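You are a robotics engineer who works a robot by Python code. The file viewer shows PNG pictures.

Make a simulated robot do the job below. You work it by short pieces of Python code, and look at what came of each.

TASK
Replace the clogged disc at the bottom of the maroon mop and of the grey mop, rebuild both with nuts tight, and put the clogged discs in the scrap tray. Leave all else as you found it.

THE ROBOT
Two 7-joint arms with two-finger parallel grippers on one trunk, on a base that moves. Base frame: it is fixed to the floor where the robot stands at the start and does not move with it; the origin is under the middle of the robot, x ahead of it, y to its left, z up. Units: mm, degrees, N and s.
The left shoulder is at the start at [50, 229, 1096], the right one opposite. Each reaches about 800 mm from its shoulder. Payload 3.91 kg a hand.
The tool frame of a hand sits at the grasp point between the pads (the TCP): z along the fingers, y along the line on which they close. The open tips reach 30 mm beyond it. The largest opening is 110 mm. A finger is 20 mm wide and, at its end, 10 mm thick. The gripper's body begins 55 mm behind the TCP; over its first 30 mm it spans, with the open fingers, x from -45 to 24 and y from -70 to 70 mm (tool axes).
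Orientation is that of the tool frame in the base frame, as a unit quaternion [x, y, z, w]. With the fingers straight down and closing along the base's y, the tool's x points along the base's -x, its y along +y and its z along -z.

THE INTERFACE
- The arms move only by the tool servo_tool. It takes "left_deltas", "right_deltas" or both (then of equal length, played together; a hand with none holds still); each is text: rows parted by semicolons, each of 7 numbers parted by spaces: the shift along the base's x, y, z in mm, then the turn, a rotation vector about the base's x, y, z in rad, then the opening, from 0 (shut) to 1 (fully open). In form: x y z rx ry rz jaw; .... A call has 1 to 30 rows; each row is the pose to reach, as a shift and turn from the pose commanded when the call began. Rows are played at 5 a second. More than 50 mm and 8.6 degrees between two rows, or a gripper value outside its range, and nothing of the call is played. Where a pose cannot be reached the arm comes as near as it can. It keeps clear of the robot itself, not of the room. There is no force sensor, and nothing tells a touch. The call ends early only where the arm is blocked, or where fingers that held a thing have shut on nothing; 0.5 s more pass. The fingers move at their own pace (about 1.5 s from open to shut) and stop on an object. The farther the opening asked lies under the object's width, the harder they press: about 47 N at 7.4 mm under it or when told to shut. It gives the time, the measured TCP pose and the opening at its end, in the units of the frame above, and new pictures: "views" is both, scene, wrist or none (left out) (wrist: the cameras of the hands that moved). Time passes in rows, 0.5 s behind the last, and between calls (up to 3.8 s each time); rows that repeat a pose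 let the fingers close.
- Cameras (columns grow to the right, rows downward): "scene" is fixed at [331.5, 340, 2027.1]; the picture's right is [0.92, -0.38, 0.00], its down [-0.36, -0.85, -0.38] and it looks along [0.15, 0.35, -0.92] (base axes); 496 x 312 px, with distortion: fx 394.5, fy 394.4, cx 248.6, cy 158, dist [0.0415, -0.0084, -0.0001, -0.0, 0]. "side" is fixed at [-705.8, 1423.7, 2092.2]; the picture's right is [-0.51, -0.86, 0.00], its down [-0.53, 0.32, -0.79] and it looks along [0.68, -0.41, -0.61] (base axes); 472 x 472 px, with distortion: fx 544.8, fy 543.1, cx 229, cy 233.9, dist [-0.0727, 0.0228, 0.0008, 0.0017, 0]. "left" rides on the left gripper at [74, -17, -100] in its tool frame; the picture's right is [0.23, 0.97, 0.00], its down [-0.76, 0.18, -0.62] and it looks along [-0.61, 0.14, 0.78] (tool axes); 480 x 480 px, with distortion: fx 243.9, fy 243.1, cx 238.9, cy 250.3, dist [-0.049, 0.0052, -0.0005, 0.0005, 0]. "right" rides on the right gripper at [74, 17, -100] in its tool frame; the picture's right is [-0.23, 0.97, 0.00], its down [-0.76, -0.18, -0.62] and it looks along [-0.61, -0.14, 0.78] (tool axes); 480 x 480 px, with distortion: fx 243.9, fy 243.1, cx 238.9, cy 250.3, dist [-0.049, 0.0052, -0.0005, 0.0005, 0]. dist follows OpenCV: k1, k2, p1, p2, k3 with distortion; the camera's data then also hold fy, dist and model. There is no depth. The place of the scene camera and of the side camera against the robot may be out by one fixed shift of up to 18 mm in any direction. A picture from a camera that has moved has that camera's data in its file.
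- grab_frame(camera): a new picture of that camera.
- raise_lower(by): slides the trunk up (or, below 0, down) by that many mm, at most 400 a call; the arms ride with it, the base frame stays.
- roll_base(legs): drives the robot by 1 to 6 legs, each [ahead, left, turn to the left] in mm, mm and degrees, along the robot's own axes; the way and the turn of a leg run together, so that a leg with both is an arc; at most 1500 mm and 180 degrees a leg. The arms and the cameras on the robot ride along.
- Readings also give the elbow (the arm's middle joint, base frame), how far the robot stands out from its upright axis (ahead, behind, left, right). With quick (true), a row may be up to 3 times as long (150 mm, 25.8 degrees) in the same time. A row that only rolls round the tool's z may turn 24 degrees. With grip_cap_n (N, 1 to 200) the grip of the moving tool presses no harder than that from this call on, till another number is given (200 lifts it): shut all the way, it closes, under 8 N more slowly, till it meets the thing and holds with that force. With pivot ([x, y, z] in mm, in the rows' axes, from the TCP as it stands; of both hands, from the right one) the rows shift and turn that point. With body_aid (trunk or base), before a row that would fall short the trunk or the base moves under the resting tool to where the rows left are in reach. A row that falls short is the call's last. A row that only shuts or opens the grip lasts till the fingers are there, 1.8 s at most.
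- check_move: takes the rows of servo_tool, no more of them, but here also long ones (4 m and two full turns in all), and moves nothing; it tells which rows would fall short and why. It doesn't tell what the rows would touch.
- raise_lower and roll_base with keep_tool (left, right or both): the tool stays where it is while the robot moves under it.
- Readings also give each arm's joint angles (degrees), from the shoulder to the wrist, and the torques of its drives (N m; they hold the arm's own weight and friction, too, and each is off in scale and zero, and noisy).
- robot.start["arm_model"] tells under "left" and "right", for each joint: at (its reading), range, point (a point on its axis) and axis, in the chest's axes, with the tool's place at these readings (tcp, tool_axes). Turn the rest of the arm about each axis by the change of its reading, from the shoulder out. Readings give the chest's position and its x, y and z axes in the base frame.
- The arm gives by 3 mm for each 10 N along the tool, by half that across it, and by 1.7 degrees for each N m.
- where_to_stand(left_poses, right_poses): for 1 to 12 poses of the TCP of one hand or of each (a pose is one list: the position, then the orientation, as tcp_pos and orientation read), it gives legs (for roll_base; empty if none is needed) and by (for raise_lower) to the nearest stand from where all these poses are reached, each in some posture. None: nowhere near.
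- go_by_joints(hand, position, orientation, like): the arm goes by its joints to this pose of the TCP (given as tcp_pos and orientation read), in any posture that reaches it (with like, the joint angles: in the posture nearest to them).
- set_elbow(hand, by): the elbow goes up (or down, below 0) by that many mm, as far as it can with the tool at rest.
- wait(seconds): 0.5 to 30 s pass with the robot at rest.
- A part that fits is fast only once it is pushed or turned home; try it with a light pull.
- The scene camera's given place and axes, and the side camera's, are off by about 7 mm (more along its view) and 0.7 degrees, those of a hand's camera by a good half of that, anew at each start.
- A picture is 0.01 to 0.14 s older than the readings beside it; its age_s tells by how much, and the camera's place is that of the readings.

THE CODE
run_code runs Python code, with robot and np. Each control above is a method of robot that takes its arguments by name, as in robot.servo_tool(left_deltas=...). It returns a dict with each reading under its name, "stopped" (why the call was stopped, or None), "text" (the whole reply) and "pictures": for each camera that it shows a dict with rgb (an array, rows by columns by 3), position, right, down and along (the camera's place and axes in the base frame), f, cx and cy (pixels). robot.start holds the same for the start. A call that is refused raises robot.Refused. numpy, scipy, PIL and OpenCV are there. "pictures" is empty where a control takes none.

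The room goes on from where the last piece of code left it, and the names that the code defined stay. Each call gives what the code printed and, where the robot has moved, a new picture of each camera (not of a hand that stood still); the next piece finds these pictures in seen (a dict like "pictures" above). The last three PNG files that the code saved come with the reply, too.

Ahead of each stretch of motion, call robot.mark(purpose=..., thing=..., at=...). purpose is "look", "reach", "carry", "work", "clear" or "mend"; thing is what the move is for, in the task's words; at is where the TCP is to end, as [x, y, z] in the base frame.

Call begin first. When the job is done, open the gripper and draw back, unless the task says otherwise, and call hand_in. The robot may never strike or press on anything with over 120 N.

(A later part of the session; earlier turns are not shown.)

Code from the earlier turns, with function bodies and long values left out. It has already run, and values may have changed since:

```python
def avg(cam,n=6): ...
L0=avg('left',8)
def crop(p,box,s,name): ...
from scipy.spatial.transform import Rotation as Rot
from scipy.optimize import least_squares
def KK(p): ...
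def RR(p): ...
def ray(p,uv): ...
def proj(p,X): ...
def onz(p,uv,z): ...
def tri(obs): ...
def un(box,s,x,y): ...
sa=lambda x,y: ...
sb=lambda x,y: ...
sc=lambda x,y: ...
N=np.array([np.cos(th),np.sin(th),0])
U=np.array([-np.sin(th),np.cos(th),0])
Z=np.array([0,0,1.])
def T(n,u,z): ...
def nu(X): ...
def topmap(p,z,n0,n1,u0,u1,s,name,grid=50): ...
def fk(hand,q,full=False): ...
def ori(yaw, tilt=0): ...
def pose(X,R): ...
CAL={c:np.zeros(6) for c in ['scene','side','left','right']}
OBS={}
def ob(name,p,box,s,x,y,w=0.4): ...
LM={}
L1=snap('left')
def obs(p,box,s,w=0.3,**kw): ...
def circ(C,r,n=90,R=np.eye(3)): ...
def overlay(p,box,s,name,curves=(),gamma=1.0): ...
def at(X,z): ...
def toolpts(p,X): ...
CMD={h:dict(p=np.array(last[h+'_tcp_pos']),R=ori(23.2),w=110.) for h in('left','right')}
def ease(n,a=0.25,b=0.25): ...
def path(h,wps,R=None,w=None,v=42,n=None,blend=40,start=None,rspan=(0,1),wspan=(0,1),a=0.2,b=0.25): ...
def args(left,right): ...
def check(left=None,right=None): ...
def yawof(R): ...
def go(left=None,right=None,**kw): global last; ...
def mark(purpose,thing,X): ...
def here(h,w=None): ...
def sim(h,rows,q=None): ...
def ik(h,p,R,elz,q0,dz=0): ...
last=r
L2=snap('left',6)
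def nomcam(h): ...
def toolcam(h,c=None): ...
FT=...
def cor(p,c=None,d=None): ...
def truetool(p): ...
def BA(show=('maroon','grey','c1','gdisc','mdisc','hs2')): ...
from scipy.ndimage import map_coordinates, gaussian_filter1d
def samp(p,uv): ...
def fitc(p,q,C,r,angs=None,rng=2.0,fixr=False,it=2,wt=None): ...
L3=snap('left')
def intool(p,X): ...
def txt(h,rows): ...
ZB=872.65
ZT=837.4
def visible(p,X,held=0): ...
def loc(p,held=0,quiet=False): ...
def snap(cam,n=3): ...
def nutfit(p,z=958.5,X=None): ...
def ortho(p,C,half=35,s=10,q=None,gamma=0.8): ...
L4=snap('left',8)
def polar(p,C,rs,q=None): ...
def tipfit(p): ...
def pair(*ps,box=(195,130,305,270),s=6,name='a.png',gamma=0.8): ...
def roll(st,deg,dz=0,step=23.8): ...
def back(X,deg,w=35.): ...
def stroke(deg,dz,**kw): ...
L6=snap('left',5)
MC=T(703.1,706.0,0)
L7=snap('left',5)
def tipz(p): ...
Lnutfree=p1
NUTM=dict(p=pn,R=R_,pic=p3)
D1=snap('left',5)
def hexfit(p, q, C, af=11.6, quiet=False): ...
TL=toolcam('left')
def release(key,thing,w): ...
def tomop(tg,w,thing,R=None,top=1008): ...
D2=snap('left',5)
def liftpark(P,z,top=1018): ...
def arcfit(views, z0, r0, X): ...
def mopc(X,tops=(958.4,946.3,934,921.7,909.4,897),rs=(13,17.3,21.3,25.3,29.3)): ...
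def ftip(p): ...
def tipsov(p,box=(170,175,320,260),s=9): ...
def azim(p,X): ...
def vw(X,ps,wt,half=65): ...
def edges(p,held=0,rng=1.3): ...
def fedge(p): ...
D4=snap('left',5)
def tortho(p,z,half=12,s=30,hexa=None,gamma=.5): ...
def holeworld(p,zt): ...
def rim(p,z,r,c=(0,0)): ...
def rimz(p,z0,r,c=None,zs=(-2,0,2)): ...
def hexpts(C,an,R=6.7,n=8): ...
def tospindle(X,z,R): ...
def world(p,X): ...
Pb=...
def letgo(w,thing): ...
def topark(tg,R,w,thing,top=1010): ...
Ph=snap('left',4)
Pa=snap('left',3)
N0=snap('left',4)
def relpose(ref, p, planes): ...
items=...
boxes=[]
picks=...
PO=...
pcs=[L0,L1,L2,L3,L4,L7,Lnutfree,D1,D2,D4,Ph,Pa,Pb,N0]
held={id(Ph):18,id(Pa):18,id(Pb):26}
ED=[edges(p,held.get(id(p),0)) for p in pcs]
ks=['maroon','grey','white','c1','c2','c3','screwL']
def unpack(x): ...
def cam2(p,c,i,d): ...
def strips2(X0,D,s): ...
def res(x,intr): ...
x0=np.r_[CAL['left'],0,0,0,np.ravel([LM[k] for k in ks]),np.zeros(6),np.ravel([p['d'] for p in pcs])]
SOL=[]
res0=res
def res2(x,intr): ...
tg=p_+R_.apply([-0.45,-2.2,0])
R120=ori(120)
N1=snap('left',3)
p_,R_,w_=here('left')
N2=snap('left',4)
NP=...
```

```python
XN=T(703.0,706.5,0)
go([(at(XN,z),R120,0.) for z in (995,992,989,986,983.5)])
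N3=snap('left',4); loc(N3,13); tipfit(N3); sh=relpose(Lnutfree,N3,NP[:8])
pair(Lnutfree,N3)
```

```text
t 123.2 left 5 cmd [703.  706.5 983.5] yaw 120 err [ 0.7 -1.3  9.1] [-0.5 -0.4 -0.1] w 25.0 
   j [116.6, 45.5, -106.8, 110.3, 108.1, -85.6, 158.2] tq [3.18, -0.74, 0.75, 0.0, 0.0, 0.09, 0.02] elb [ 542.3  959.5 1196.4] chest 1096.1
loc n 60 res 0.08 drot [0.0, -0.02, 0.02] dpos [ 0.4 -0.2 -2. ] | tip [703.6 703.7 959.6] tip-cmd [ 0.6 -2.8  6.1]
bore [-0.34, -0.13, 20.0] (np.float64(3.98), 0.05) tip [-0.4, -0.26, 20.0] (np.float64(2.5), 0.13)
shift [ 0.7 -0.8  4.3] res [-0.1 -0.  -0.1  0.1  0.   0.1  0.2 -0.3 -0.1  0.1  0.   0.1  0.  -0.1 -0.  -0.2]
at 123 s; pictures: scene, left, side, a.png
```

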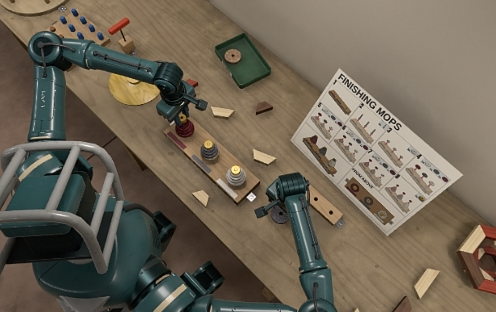

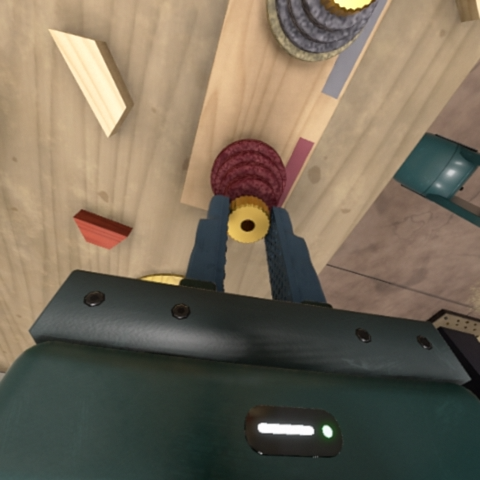

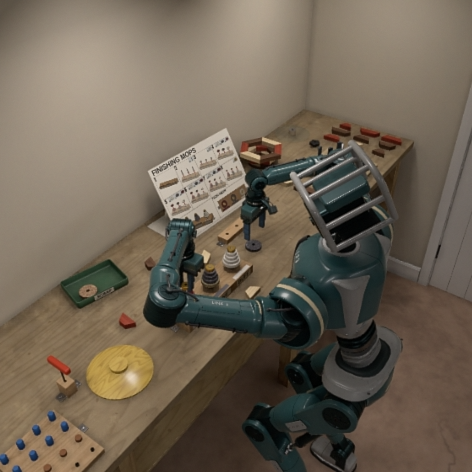

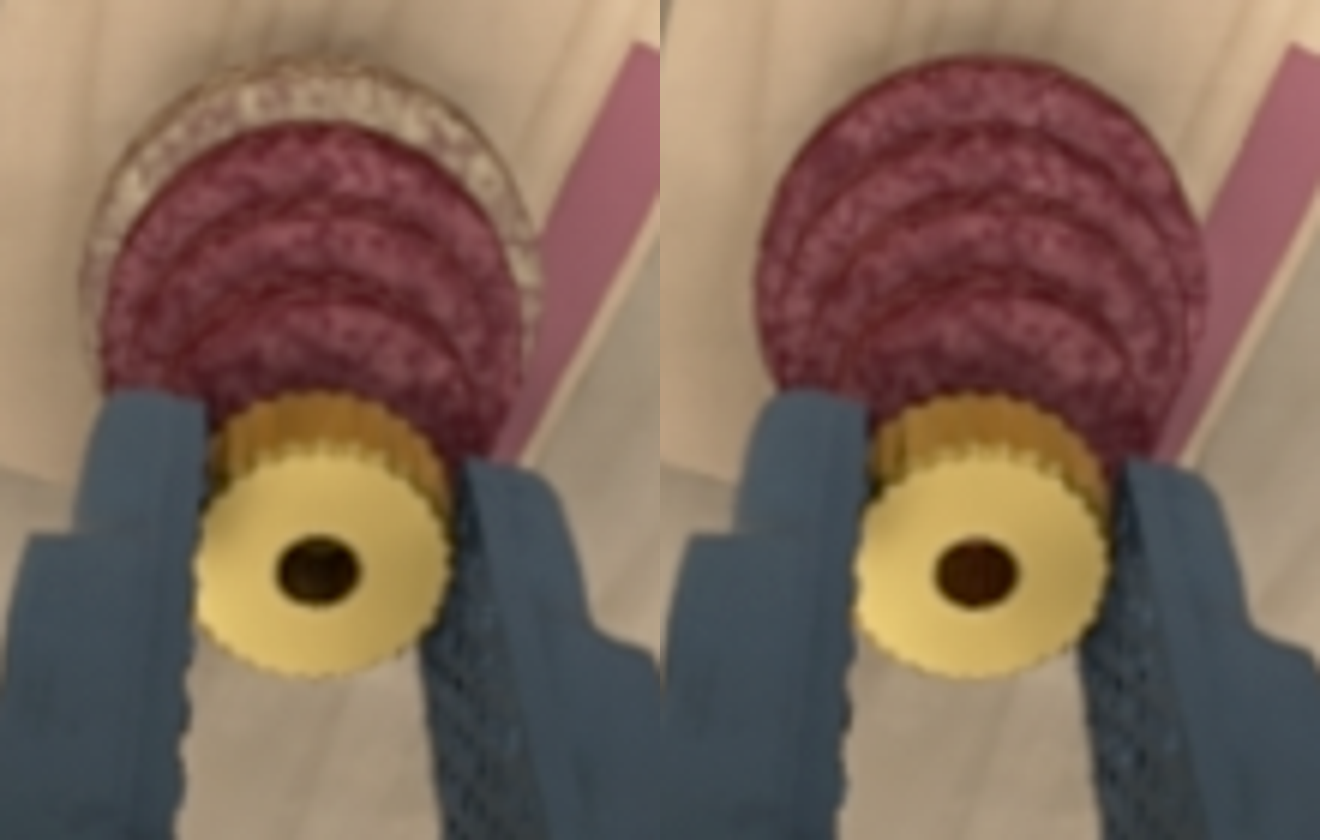

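```python
XN2=T(701.8,707.0,0)
mark('mend','nut of the maroon mop',at(XN2,989.5))
go([(at(XN,992.5),R120,0.),(at(XN2,992),R120,0.),(at(XN2,989.5),R120,0.)])
N4=snap('left',4); loc(N4,13); tipfit(N4); sh=relpose(Lnutfree,N4,NP[:8])
pair(Lnutfree,N4)
```

```text
t 124.1 left 3 cmd [701.8 707.  989.5] yaw 120 err [ 0.7 -0.7  3.5] [-0.3 -0.1 -0.1] w 25.0 
   j [116.7, 45.7, -106.7, 110.6, 108.2, -86.1, 158.4] tq [7.09, -0.65, 3.68, -1.38, 0.07, -0.11, -0.01] elb [ 543.1  962.3 1193.7] chest 1095.9
loc n 59 res 0.06 drot [-0.02, -0.01, -0.01] dpos [-0.1 -0.7 -1.7] | tip [701.9 705.4 959.9] tip-cmd [ 0.1 -1.6  0.4]
bore [-0.35, -0.11, 20.0] (np.float64(3.97), 0.05) tip [-0.45, -0.18, 20.0] (np.float64(2.48), 0.15)
shift [-1.   0.9  4.5] res [-0.   0.  -0.1  0.1  0.1  0.1  0.8 -2.  -0.   0.1 -0.2  0.  -0.  -0.1  0.  -0.2]
at 124 s; pictures: scene, side, a.png
```

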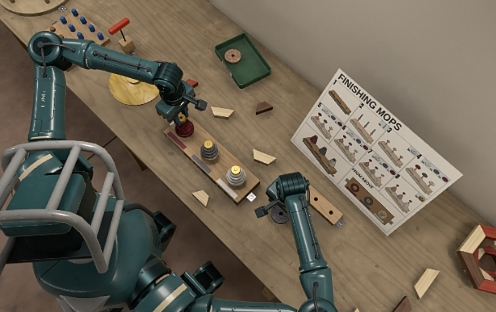

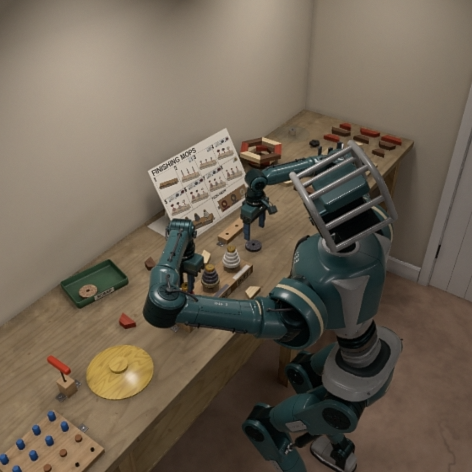

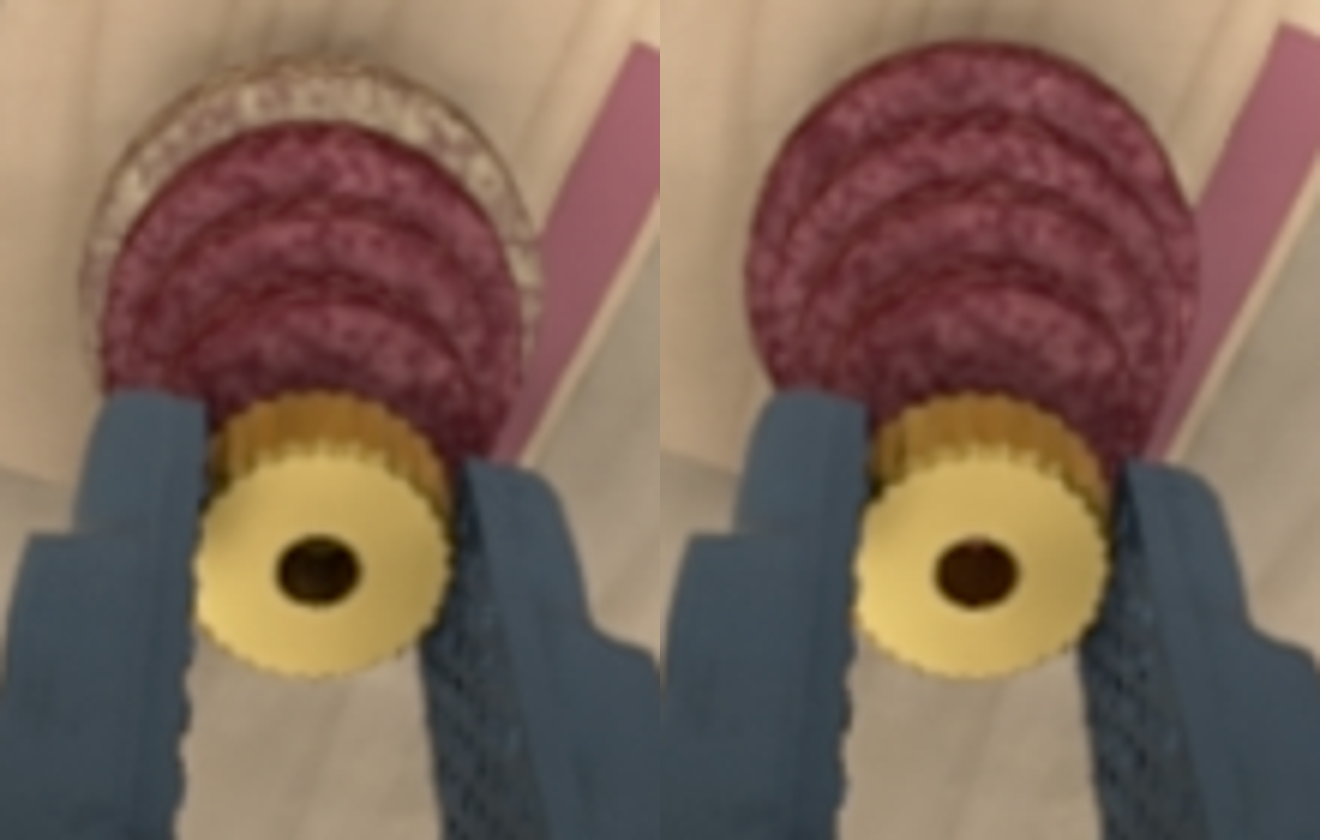

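```python
XN3=T(702.5,705.8,0)
mark('work','nut of the maroon mop',at(XN3,984))
go([(at(XN2+(XN3-XN2)*s,990),ori(120-a),0.) for s,a in ((.3,6),(.6,14),(.85,22),(1,30))])
N5=snap('left',4); loc(N5,13); tipfit(N5)
pair(Lnutfree,N5)
```

```text
t 125.2 left 4 cmd [702.5 705.8 990. ] yaw 90 err [-1.2  1.1  0.9] [-0.2 -0.1  0. ] w 25.0 
   j [114.5, 45.9, -104.5, 110.8, 107.0, -87.2, 129.1] tq [9.12, -0.25, 5.83, -2.43, 0.04, 0.0, -0.05] elb [ 546.6  963.1 1188.8] chest 1098.1
loc n 72 res 0.20 drot [0.04, 0.01, -0.04] dpos [-0.9 -0.3 -0.5] | tip [701.6 704.6 959.7] tip-cmd [-0.9 -1.2 -0.3]
bore [-0.34, -0.04, 20.0] (np.float64(3.91), 0.05) tip [-0.4, -0.22, 20.0] (np.float64(2.41), 0.13)
at 125 s; pictures: scene, left, side, a.png
```

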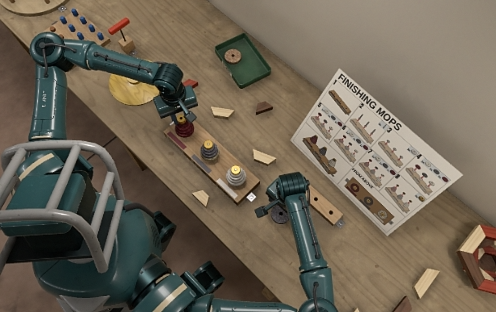

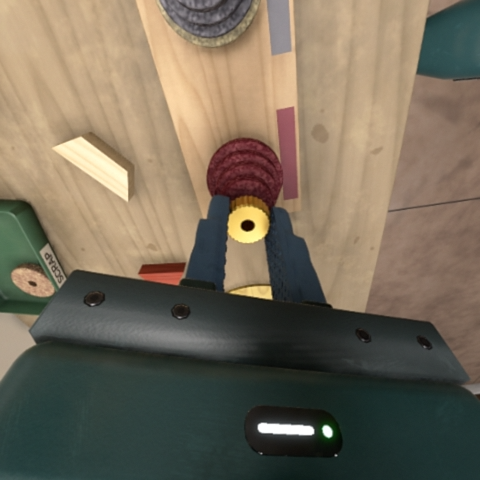

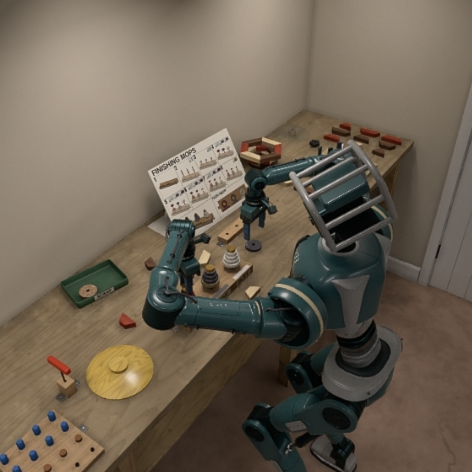

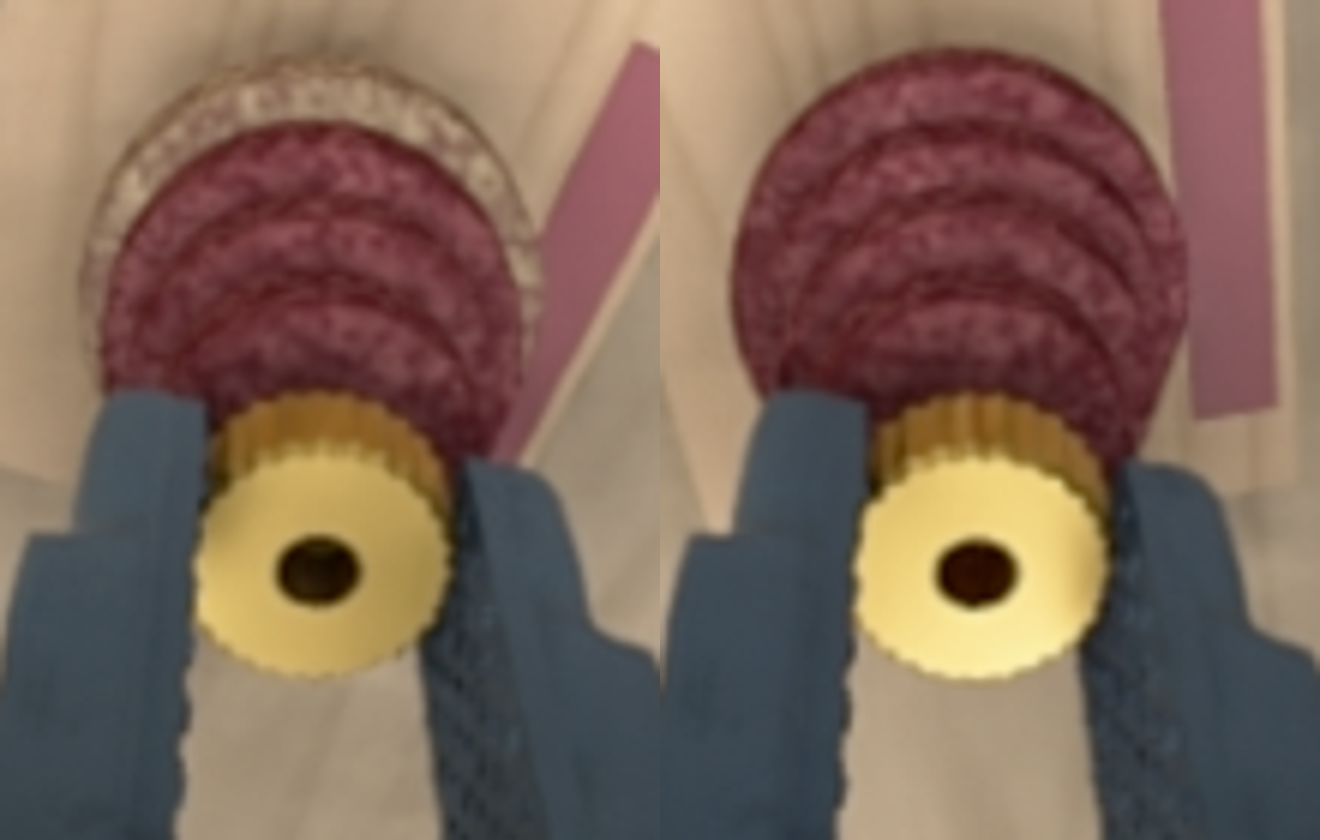

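```python
go(roll(here('left'),-67,-5.5))
N6=snap('left',4); loc(N6,13); tipfit(N6)
pair(N5,N6)
```

```text
t 126.5 left 4 cmd [702.5 705.8 984.5] yaw 23 err [ 0.1  0.3 -0.5] [-0.1 -0.3 -0.2] w 25.0 
   j [110.3, 46.5, -100.2, 111.1, 104.5, -89.2, 62.9] tq [8.31, 0.52, 4.71, -1.9, -0.04, -0.73, -0.1] elb [ 551.9  965.3 1173.5] chest 1097.4
loc n 116 res 0.15 drot [0.05, 0.02, -0.1] dpos [-1.   1.   0.4] | tip [701.5 705.1 955. ] tip-cmd [-1.  -0.7  0.5]
bore [-0.25, -0.18, 20.0] (np.float64(4.01), 0.05) tip [-0.13, -0.16, 20.0] (np.float64(2.49), 0.2)
at 126 s; pictures: scene, left, side, a.png
```

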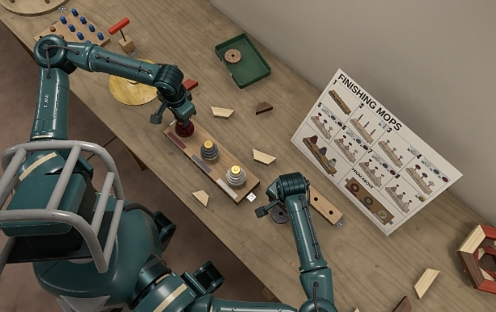

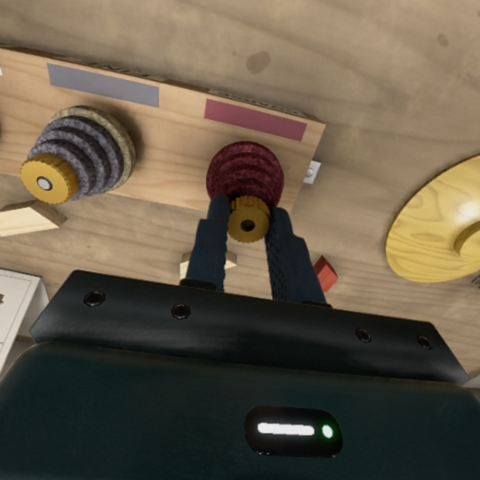

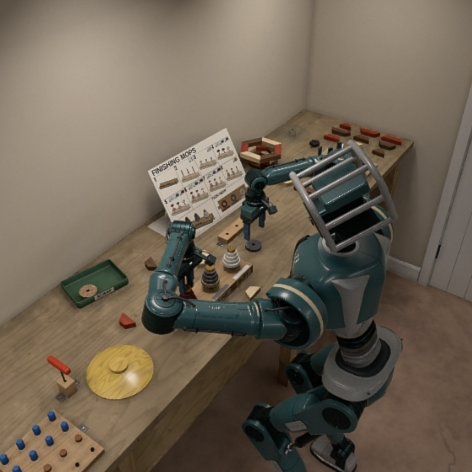

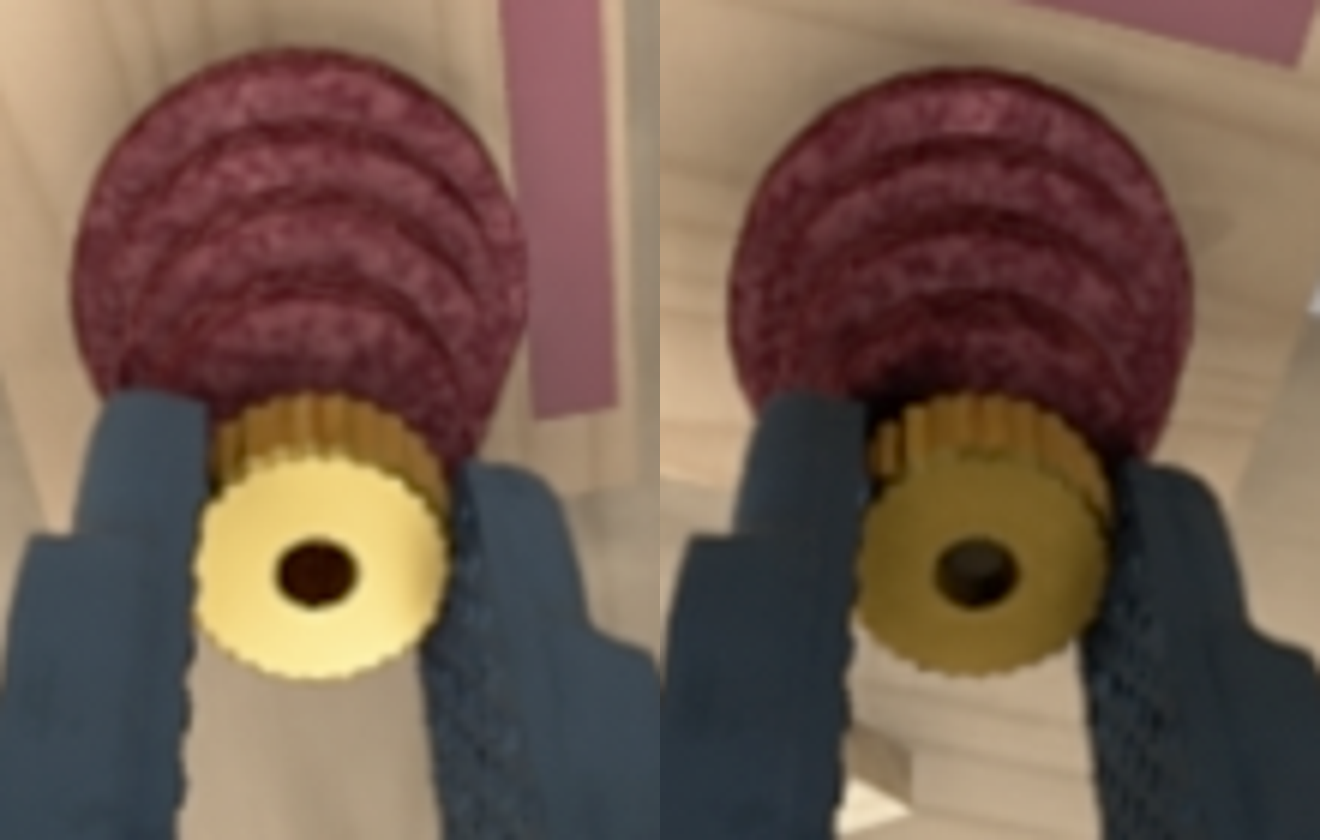

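```python
st=(at(MC,984.5),CMD['left']['R'],0.)
go(roll(st,-223,-1.3))
p1=snap('left',3); loc(p1,13); tipfit(p1)
zc=983.2; PS=[p1]
for k in range(2):
    mark('work','nut of the maroon mop',at(MC,zc-1.2))
    back(at(MC,zc),320)
    p0=snap('left',2); tipfit(p0)
    stroke(-320,-1.2)
    p1=snap('left',3); loc(p1,13); tipfit(p1); zc-=0.7; PS+=[p0,p1]
pair(*PS,box=(220,190,278,250),s=5)
```

```text
t 129.0 left 11 cmd [703.1 706.  983.2] yaw 160 err [ 0.3 -0.8  1.8] [-0.2 -0.1  0.2] w 25.0 
   j [99.5, 46.8, -87.2, 110.9, 99.7, -96.6, -158.0] tq [8.47, 0.15, 4.89, -1.59, 0.16, -0.51, -0.07] elb [ 558.   967.  1133.9] chest 1097.3
loc n 42 res 0.12 drot [0.03, -0.03, 0.09] dpos [ 0.6 -0.6 -3. ] | tip [703.  703.4 951.9] tip-cmd [-0.1 -2.6 -1.3]
bore [-0.14, -0.13, 20.0] (np.float64(4.11), 0.05) tip [0.3, -0.14, 20.0] (np.float64(2.44), 0.23)
t 132.9 left 17 cmd [703.1 706.  983.2] yaw 120 err [-0.6  0.   1.7] [-0.1 -0.1  0.4] w 35.0 
   j [115.7, 45.3, -106.9, 110.7, 107.3, -85.6, 159.2] tq [9.5, 0.0, 5.38, -2.25, 0.02, 0.02, 0.03] elb [ 544.6  958.6 1191.9] chest 1096.0
bore [0.91, 0.45, 20.0] (np.float64(4.09), 0.09) tip [2.04, 0.16, 20.0] (np.float64(2.84), 0.05)
t 137.2 left 16 cmd [703.1 706.  982. ] yaw 160 err [-0.6  0.2 -0.5] [-0.2  0.1 -0.3] w 25.0 
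   j [99.6, 46.9, -87.5, 110.8, 99.8, -96.4, -158.8] tq [8.63, 0.32, 5.19, -2.24, -0.32, -0.21, -0.1] elb [ 555.9  968.2 1137.8] chest 1096.5
loc n 42 res 0.10 drot [-0.01, -0.02, 0.0] dpos [ 0.  -0.8 -1.5] | tip [702.5 704.2 950.7] tip-cmd [-0.6 -1.8 -1.3]
bore [1.1, -0.19, 20.0] (np.float64(4.11), 0.05) tip [1.66, -0.3, 20.0] (np.float64(2.69), 0.07)
t 141.2 left 17 cmd [703.1 706.  982.5] yaw 120 err [-0.7 -0.6  1.1] [ 0.1 -0.1  0.3] w 35.0 
   j [115.1, 45.4, -106.5, 110.8, 106.9, -85.7, 159.3] tq [9.29, -0.27, 5.57, -2.66, 0.13, -0.06, -0.03] elb [ 544.5  961.7 1190. ] chest 1096.2
bore [1.23, 0.26, 20.0] (np.float64(4.15), 0.04) tip [1.88, 0.07, 20.0] (np.float64(2.92), 0.08)
t 145.0 left 16 cmd [703.1 706.  981.3] yaw 160 err [-1.6 -0.2  0.2] [-0.3 -0.1 -0. ] w 24.9 
   j [99.2, 47.0, -87.2, 111.0, 99.4, -96.3, -158.5] tq [8.95, 0.51, 5.38, -1.79, 0.07, -0.39, -0.05] elb [ 557.   966.3 1132. ] chest 1097.2
loc n 41 res 0.10 drot [0.0, -0.04, 0.01] dpos [ 1.1 -0.6 -1.7] | tip [702.7 704.2 950. ] tip-cmd [-0.4 -1.8 -1.3]
bore [0.79, -0.26, 20.0] (np.float64(4.12), 0.05) tip [1.06, -0.33, 20.0] (np.float64(2.92), 0.05)
at 145 s; pictures: scene, left, side, a.png
```

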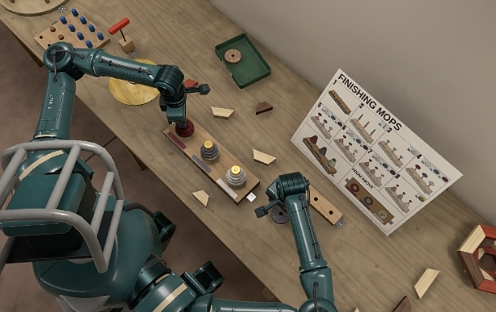

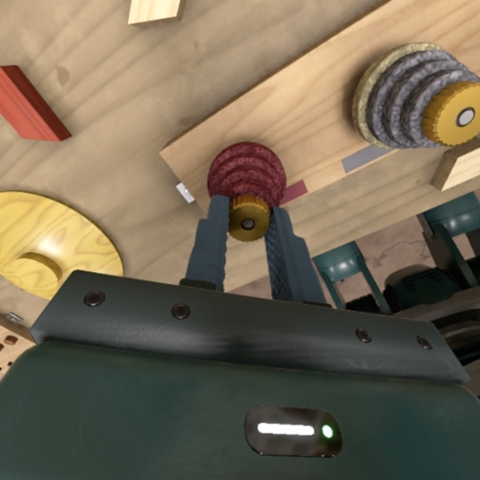

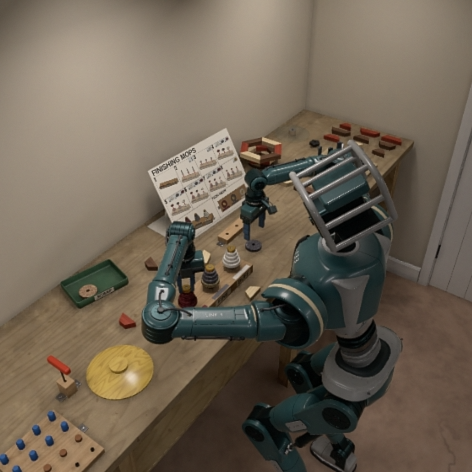

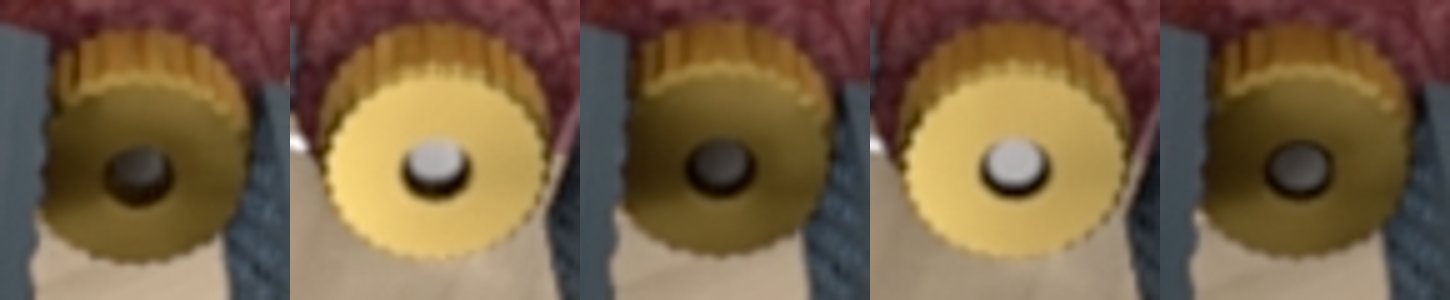

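```python
zc=981.6
mark('work','nut of the maroon mop',at(MC,zc-1))
back(at(MC,zc),320); stroke(-320,-0.9)
p1=snap('left',3); tipfit(p1); PS=[p1]
if abs(last['left_joint torques'][6])<0.25:
    back(at(MC,981.2),320); p0=snap('left',3); tipfit(p0); stroke(-210,-0.4)
    p1=snap('left',3); tipfit(p1); PS+=[p0,p1]
pair(*PS,box=(220,190,278,250),s=7)
```

```text
t 149.1 left 17 cmd [703.1 706.  981.6] yaw 120 err [-0.   0.8  0.1] [ 0.1 -0.1  0.3] w 34.9 
   j [115.2, 45.5, -106.8, 111.1, 106.8, -85.5, 159.5] tq [9.29, -0.93, 5.55, -2.69, 0.03, -0.04, -0.1] elb [ 549.2  960.9 1188.3] chest 1096.2
t 152.9 left 16 cmd [703.1 706.  980.7] yaw 160 err [ 0.1  0.5 -0.3] [-0.1  0.1  0.1] w 25.0 
   j [99.3, 47.0, -87.6, 111.0, 99.4, -96.1, -158.5] tq [10.43, 1.37, 6.55, -2.45, -0.22, -0.21, -0.06] elb [ 555.5  969.8 1133.8] chest 1096.7
bore [0.49, -0.08, 20.0] (np.float64(4.21), 0.05) tip [0.5, -0.12, 20.0] (np.float64(3.02), 0.05)
t 157.0 left 17 cmd [703.1 706.  981.2] yaw 120 err [-0.4  0.6  0.4] [ 0.2 -0.   0.3] w 34.9 
   j [115.0, 45.5, -106.5, 110.9, 106.7, -85.7, 159.4] tq [9.87, -0.39, 5.5, -2.44, 0.03, -0.07, 0.01] elb [ 542.9  959.8 1191. ] chest 1096.4
bore [1.8, 0.07, 20.0] (np.float64(4.17), 0.03) tip [1.83, 0.05, 20.0] (np.float64(3.0), 0.01)
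t 159.8 left 11 cmd [703.1 706.  980.8] yaw -90 err [-1.1  0.6  0.4] [-0.5 -0.2 -0.2] w 25.1 
   j [102.6, 47.1, -91.5, 111.1, 100.8, -93.6, -49.0] tq [9.78, 0.69, 5.44, -1.57, -0.2, -0.65, -0.14] elb [ 554.5  964.1 1147.2] chest 1097.0
bore [1.79, -0.22, 20.0] (np.float64(4.19), 0.03) tip [1.7, -0.17, 20.0] (np.float64(3.01), 0.05)
at 160 s; pictures: scene, left, side, a.png
```

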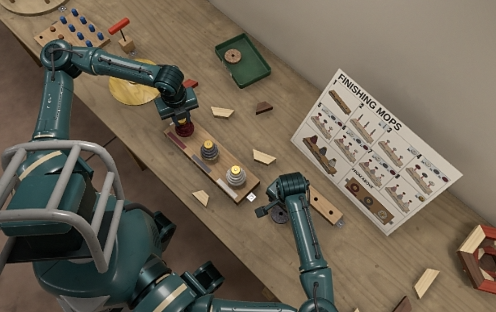

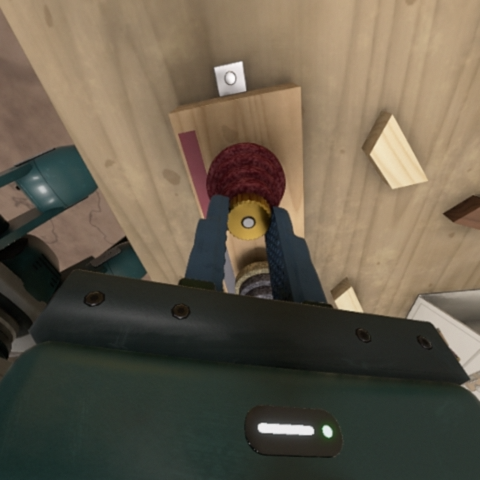

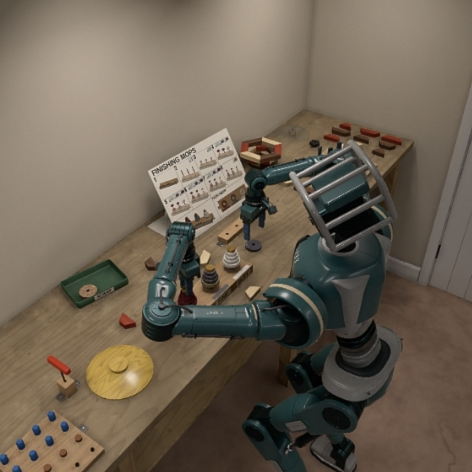

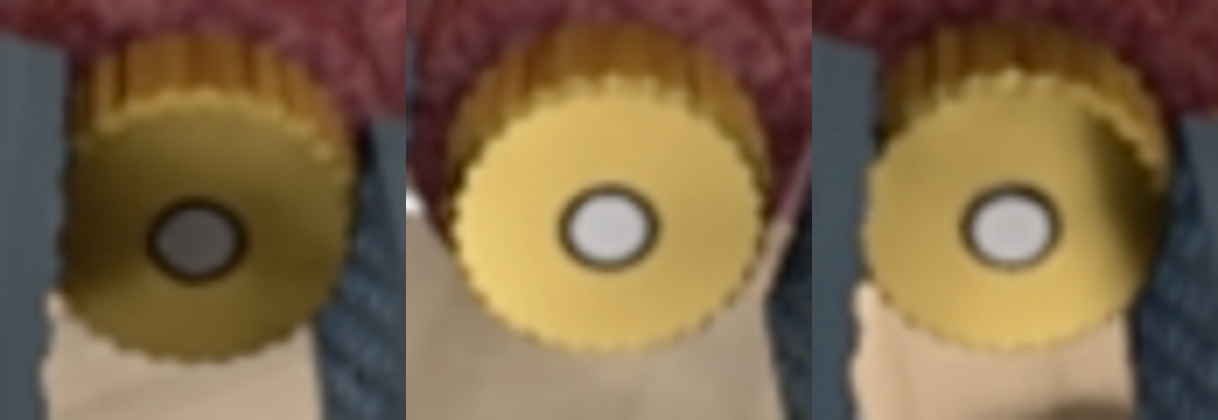

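```python
PS=[]
for k in range(3):
    go(roll(here('left'),-36,0))
    p1=snap('left',3); tipfit(p1); PS.append(p1)
    if abs(last['left_joint torques'][6])>0.45: break
pair(*PS,box=(220,190,278,250),s=7)
```

```text
t 160.7 left 2 cmd [703.1 706.  980.8] yaw -126 err [-1.1 -0.2 -0.5] [-0.2 -0.   0. ] w 25.1 
   j [101.5, 47.0, -90.1, 111.1, 100.6, -94.7, -84.6] tq [9.84, 0.5, 5.69, -2.9, -0.34, -0.44, -0.25] elb [ 556.8  970.7 1143.1] chest 1096.1
bore [1.3, -0.09, 20.0] (np.float64(3.96), 0.1) tip [1.59, -0.04, 20.0] (np.float64(2.97), 0.13)
t 161.5 left 2 cmd [703.1 706.  980.8] yaw -162 err [ 1.  -0.  -0.9] [-0.  -0.1 -0.2] w 25.3 
   j [100.1, 46.9, -88.6, 111.1, 99.6, -95.5, -120.6] tq [9.2, 2.09, 5.16, -1.6, -0.17, -0.92, -0.13] elb [ 558.2  965.  1135.1] chest 1097.1
bore [0.17, -0.22, 20.0] (np.float64(4.36), 0.1) tip [-0.33, -0.13, 20.0] (np.float64(2.97), 0.05)
t 162.6 left 2 cmd [703.1 706.  980.8] yaw 162 err [-1.1 -1.1  0.3] [0.  0.  0.1] w 25.9 
   j [99.4, 46.9, -87.5, 111.1, 99.5, -96.2, -156.4] tq [9.56, 1.27, 5.58, -2.03, -0.23, -0.63, -0.29] elb [ 558.6  966.6 1136.2] chest 1096.6
bore [0.91, -0.2, 20.0] (np.float64(4.17), 0.05) tip [0.69, -0.18, 20.0] (np.float64(2.93), 0.07)
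at 163 s; pictures: scene, left, side, a.png
```

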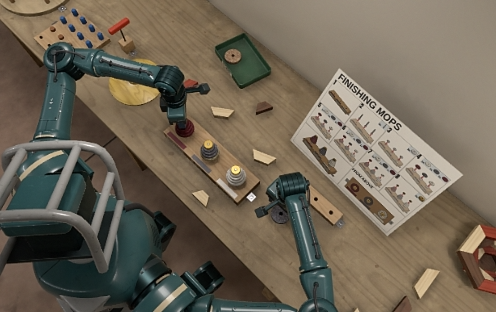

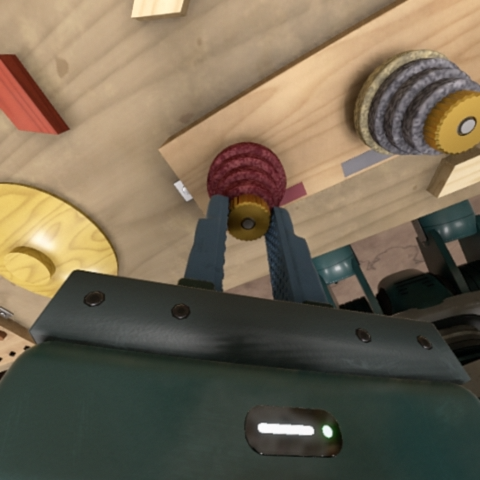

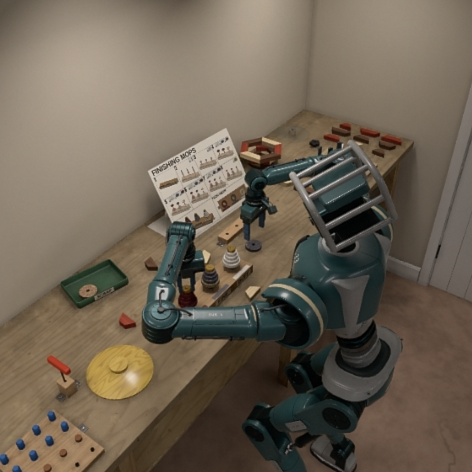

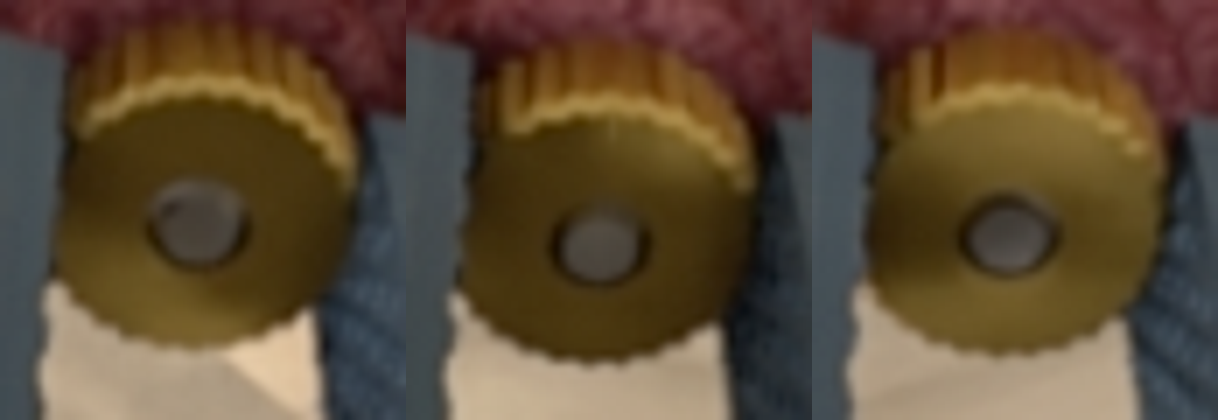

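```python
def knurl(p,ks=None):
    C,r_,e=fitc(p,TL,[0.7,-0.2,20],12.6,np.arange(105,235,2),rng=2.2,wt=[0,0,1],it=3)
    a=np.radians(np.arange(115,225,0.25)); s=np.arange(-.6,.61,.1); X=C+np.stack([np.cos(a),np.sin(a),0*a],1)[None]*(r_+s)[:,None,None]
    v=samp(p,proj(TL,X.reshape(-1,3)).reshape(len(s),len(a),2))[...,2].mean(0); v=(v-gaussian_filter1d(v,30))*np.hanning(len(v))
    sp={k:(v*np.exp(-1j*k*a)).sum() for k in range(20,50)}; kb=max(sp,key=lambda k:abs(sp[k]))
    y=yawof(p['cmd']['R']); print('yaw %.0f'%y,C,r_,'best',kb,[(k,'tool %.0f'%(np.degrees(np.angle(sp[k]))%360),'world %.0f'%((np.degrees(np.angle(sp[k]))+k*y)%360)) for k in ks])
pT=snap('left',8)
for p in PS+[pT,L3]: knurl(p,(30,32,36))
pair(L3,pT,box=(233,208,263,240),s=22,gamma=.7)
```

```text
yaw -126 [ 2.6 -0.5 20. ] 13.1 best 28 [(30, 'tool 179', 'world 359'), (32, 'tool 191', 'world 119'), (36, 'tool 118', 'world 262')]
yaw -162 [ 0.5 -0.5 20. ] 12.68 best 28 [(30, 'tool 127', 'world 307'), (32, 'tool 155', 'world 11'), (36, 'tool 187', 'world 115')]
yaw 162 [ 2.4 -0.4 20. ] 13.61 best 29 [(30, 'tool 86', 'world 266'), (32, 'tool 108', 'world 252'), (36, 'tool 291', 'world 3')]
yaw 162 [ 2.4 -0.4 20. ] 13.61 best 29 [(30, 'tool 85', 'world 265'), (32, 'tool 107', 'world 251'), (36, 'tool 292', 'world 4')]
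yaw 160 [ 1.4 -0.7 20. ] 13.29 best 28 [(30, 'tool 341', 'world 101'), (32, 'tool 3', 'world 83'), (36, 'tool 62', 'world 62')]
at 163 s; pictures: a.png
```

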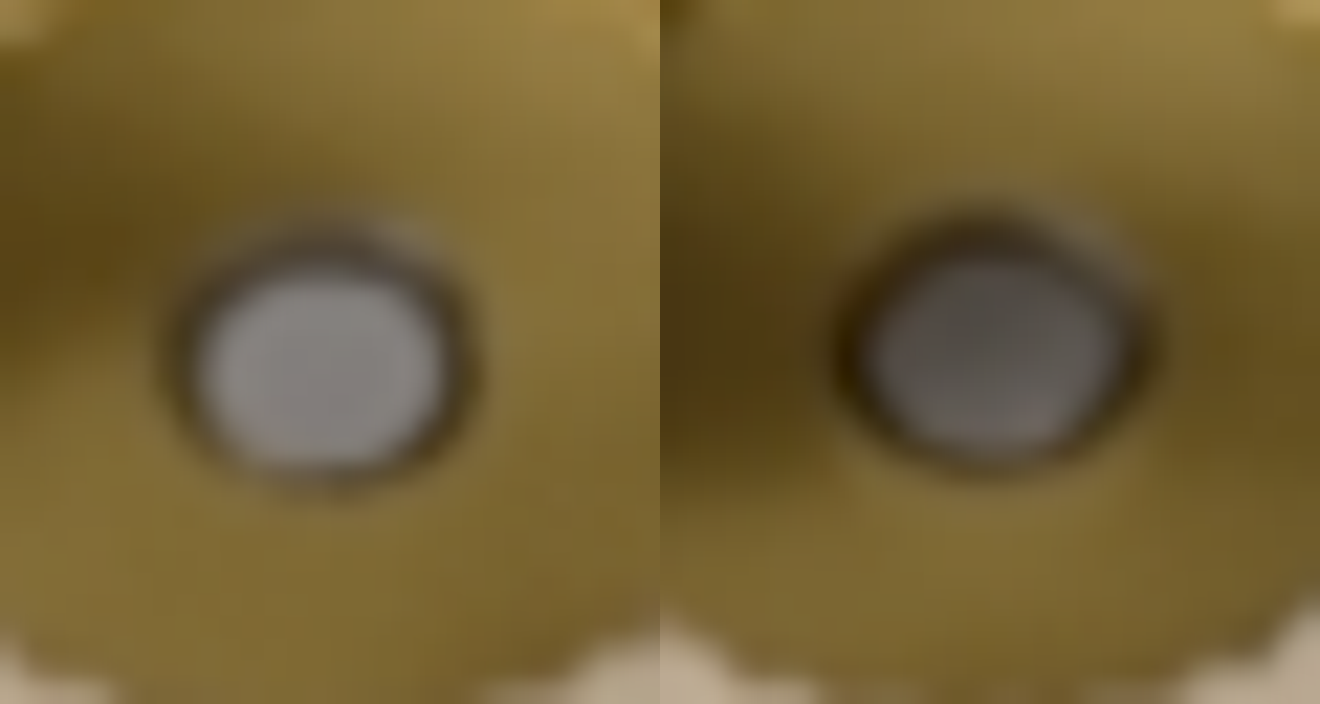

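```python
def knurl(p):
    C,r_,e=fitc(p,TL,[0.7,-0.2,20],3.0,rng=1.3,wt=[0,0,-1],it=3)
    out=[]
    for nm,a0,a1,rs,W,dx in (('far',115,225,np.arange(11.6,13.3,.1),[0,0,1],.25),('near',-65,40,np.arange(11.2,12.4,.1),[1,1,0],.25)):
        a=np.radians(np.arange(a0,a1,0.25)); X=C+[dx,0,0]+np.stack([np.cos(a),np.sin(a),0*a],1)[None]*rs[:,None,None]
        v=(samp(p,proj(TL,X.reshape(-1,3)).reshape(len(rs),len(a),2))@np.array(W,float)).mean(0); v=(v-gaussian_filter1d(v,30))*np.hanning(len(v))
        sp={k:(v*np.exp(-1j*k*a)).sum() for k in range(22,40)}; kb=max(sp,key=lambda k:abs(sp[k])); y=yawof(p['cmd']['R']); ph=np.degrees(np.angle(sp[28]))
        out.append('%s k%d tool %.0f world %.0f'%(nm,kb,ph%360,(ph+28*y)%360))
    print('yaw %.0f'%y,C,r_,out)
for p in [L3,L4,L6,L7,p0]+PS+[pT]: knurl(p)
```

```text
yaw 160 [ 0.1 -0.3 20. ] 3.01 ['far k26 tool 290 world 90', 'near k28 tool 333 world 133']
yaw 120 [ 0.3 -0.2 20. ] 3.03 ['far k30 tool 138 world 258', 'near k28 tool 145 world 265']
yaw 120 [ 0.4 -0.4 20. ] 3.0 ['far k30 tool 13 world 133', 'near k28 tool 325 world 85']
yaw 120 [ 2.1 -0.6 20. ] 2.95 ['far k32 tool 210 world 330', 'near k28 tool 198 world 318']
yaw 120 [ 1.8  0.1 20. ] 3.03 ['far k30 tool 22 world 142', 'near k28 tool 13 world 133']
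yaw -126 [ 2.3 -0.4 20. ] 3.59 ['far k28 tool 148 world 220', 'near k27 tool 179 world 251']
yaw -162 [-0.3 -0.1 20. ] 2.99 ['far k26 tool 73 world 217', 'near k28 tool 97 world 241']
yaw 162 [ 0.7 -0.2 20. ] 2.96 ['far k26 tool 75 world 291', 'near k27 tool 95 world 311']
yaw 162 [ 0.7 -0.2 20. ] 2.96 ['far k26 tool 73 world 289', 'near k27 tool 93 world 309']
at 163 s; pictures: none, as the robot has not moved
```

```python
go(roll(here('left'),-7,0))
pU=snap('left',4); knurl(pU); tipfit(pU)
pair(pT,pU,box=(220,190,278,250),s=11)
```

```text
t 163.2 left 1 cmd [703.1 706.  980.8] yaw 155 err [-1.1 -0.8  0.3] [-0.3  0.1  0. ] w 25.2 
   j [98.8, 46.9, -86.9, 111.0, 99.3, -96.5, -163.4] tq [9.36, 0.96, 5.74, -2.0, -0.32, -0.22, -0.1] elb [ 556.2  967.5 1133.2] chest 1096.6
yaw 155 [ 0.8 -0.1 20. ] 2.93 ['far k26 tool 297 world 317', 'near k28 tool 335 world 355']
bore [1.02, -0.15, 20.0] (np.float64(4.14), 0.05) tip [0.85, -0.08, 20.0] (np.float64(2.9), 0.07)
at 163 s; pictures: scene, left, side, a.png
```

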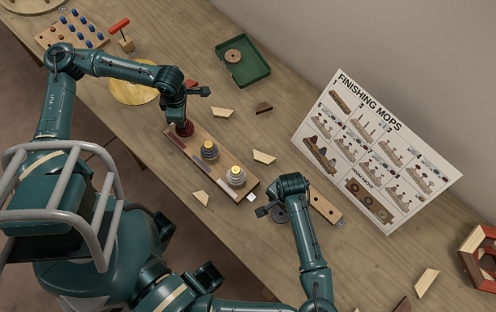

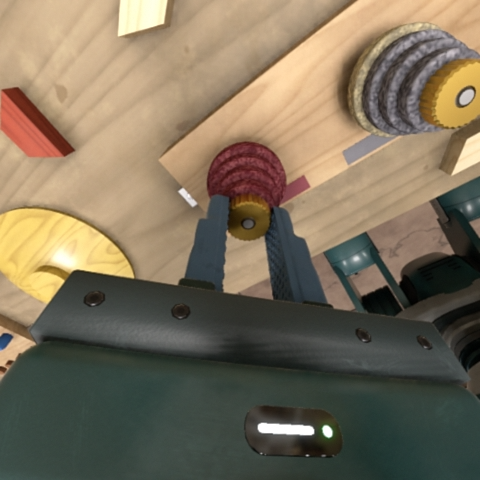

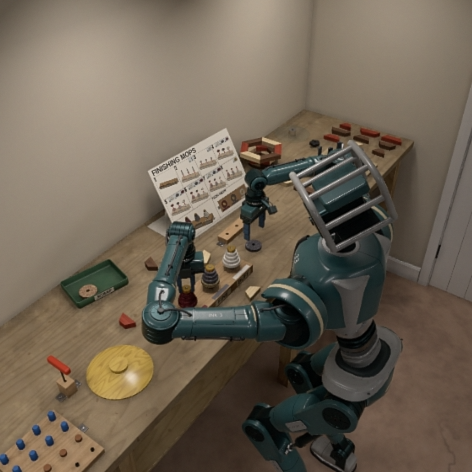

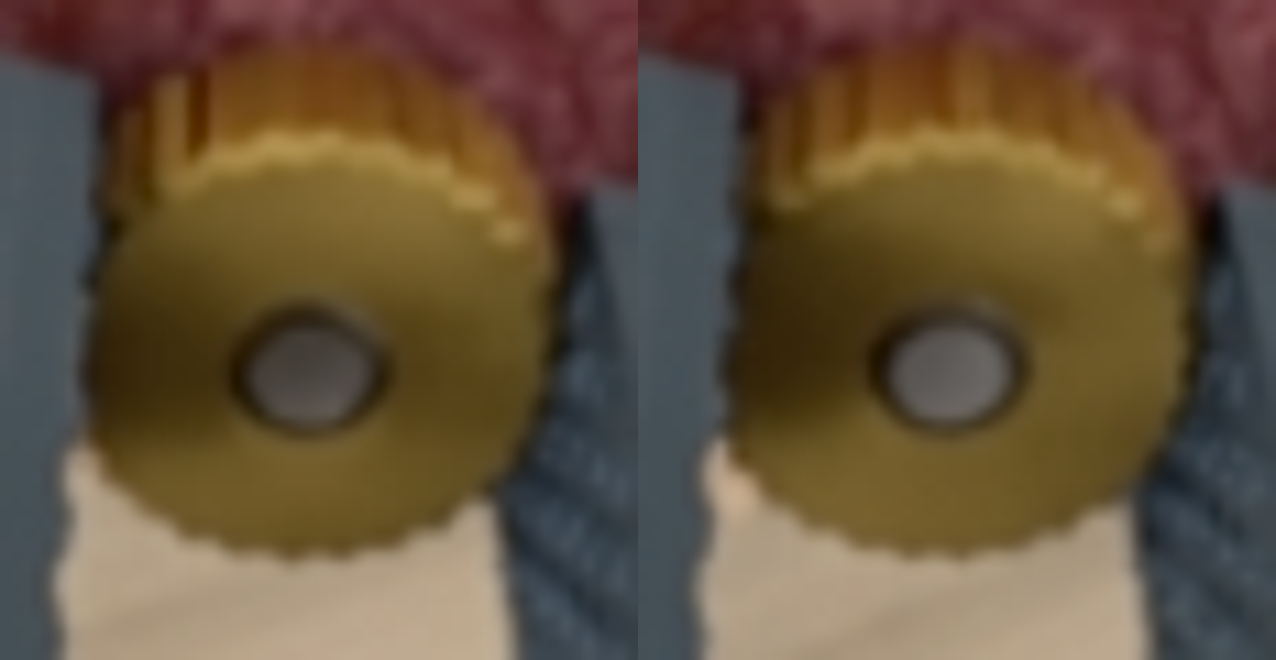

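```python
letgo(38.,'nut of the maroon mop')
p_,R_,w_=here('left'); GC=T(703.4,592.8,0); tg=at(GC,980.9)
mark('reach','nut of the grey mop',tg)
go(path('left',[p_+Z*34,tg+Z*34,tg],R=ori(149),w=44,blend=[20,20],v=30,a=.35,b=.4))
G0=snap('left',4); loc(G0); tipfit(G0); knurl(G0)
pair(pU,G0)
```

```text
t 164.0 left 1 cmd [703.1 706.  980.8] yaw 155 err [ 0.6  1.4 -0.3] [-0.3  0.1 -0.1] w 38.3 
   j [98.9, 47.0, -87.0, 110.9, 99.3, -96.6, -163.7] tq [9.98, -0.22, 5.56, -1.39, 0.08, 0.09, -0.01] elb [ 556.2  967.5 1133.2] chest 1096.6
t 166.1 left 9 cmd [703.4 592.8 980.9] yaw 149 err [-0.4  0.7  0.9] [ 0.2  0.  -0.1] w 44.4 
   j [99.0, 27.2, -87.1, 103.6, 99.4, -95.1, -157.1] tq [10.78, 0.43, 5.55, -1.63, 0.02, 0.06, -0.08] elb [ 618.4  876.9 1141.7] chest 1096.7
loc n 59 res 0.15 drot [0.05, -0.03, 0.04] dpos [ 0.8 -0.8 -0.3] | tip [703.1 591.5 950.2] tip-cmd [-0.3 -1.3 -0.7]
bore [-0.84, 0.33, 20.0] (np.float64(3.28), 0.36) tip [0.24, 0.06, 20.0] (np.float64(3.11), 0.32)
yaw 149 [ 1.7  0.5 20. ] 3.94 ['far k22 tool 34 world 246', 'near k28 tool 109 world 321']
at 166 s; pictures: scene, left, side, a.png
```

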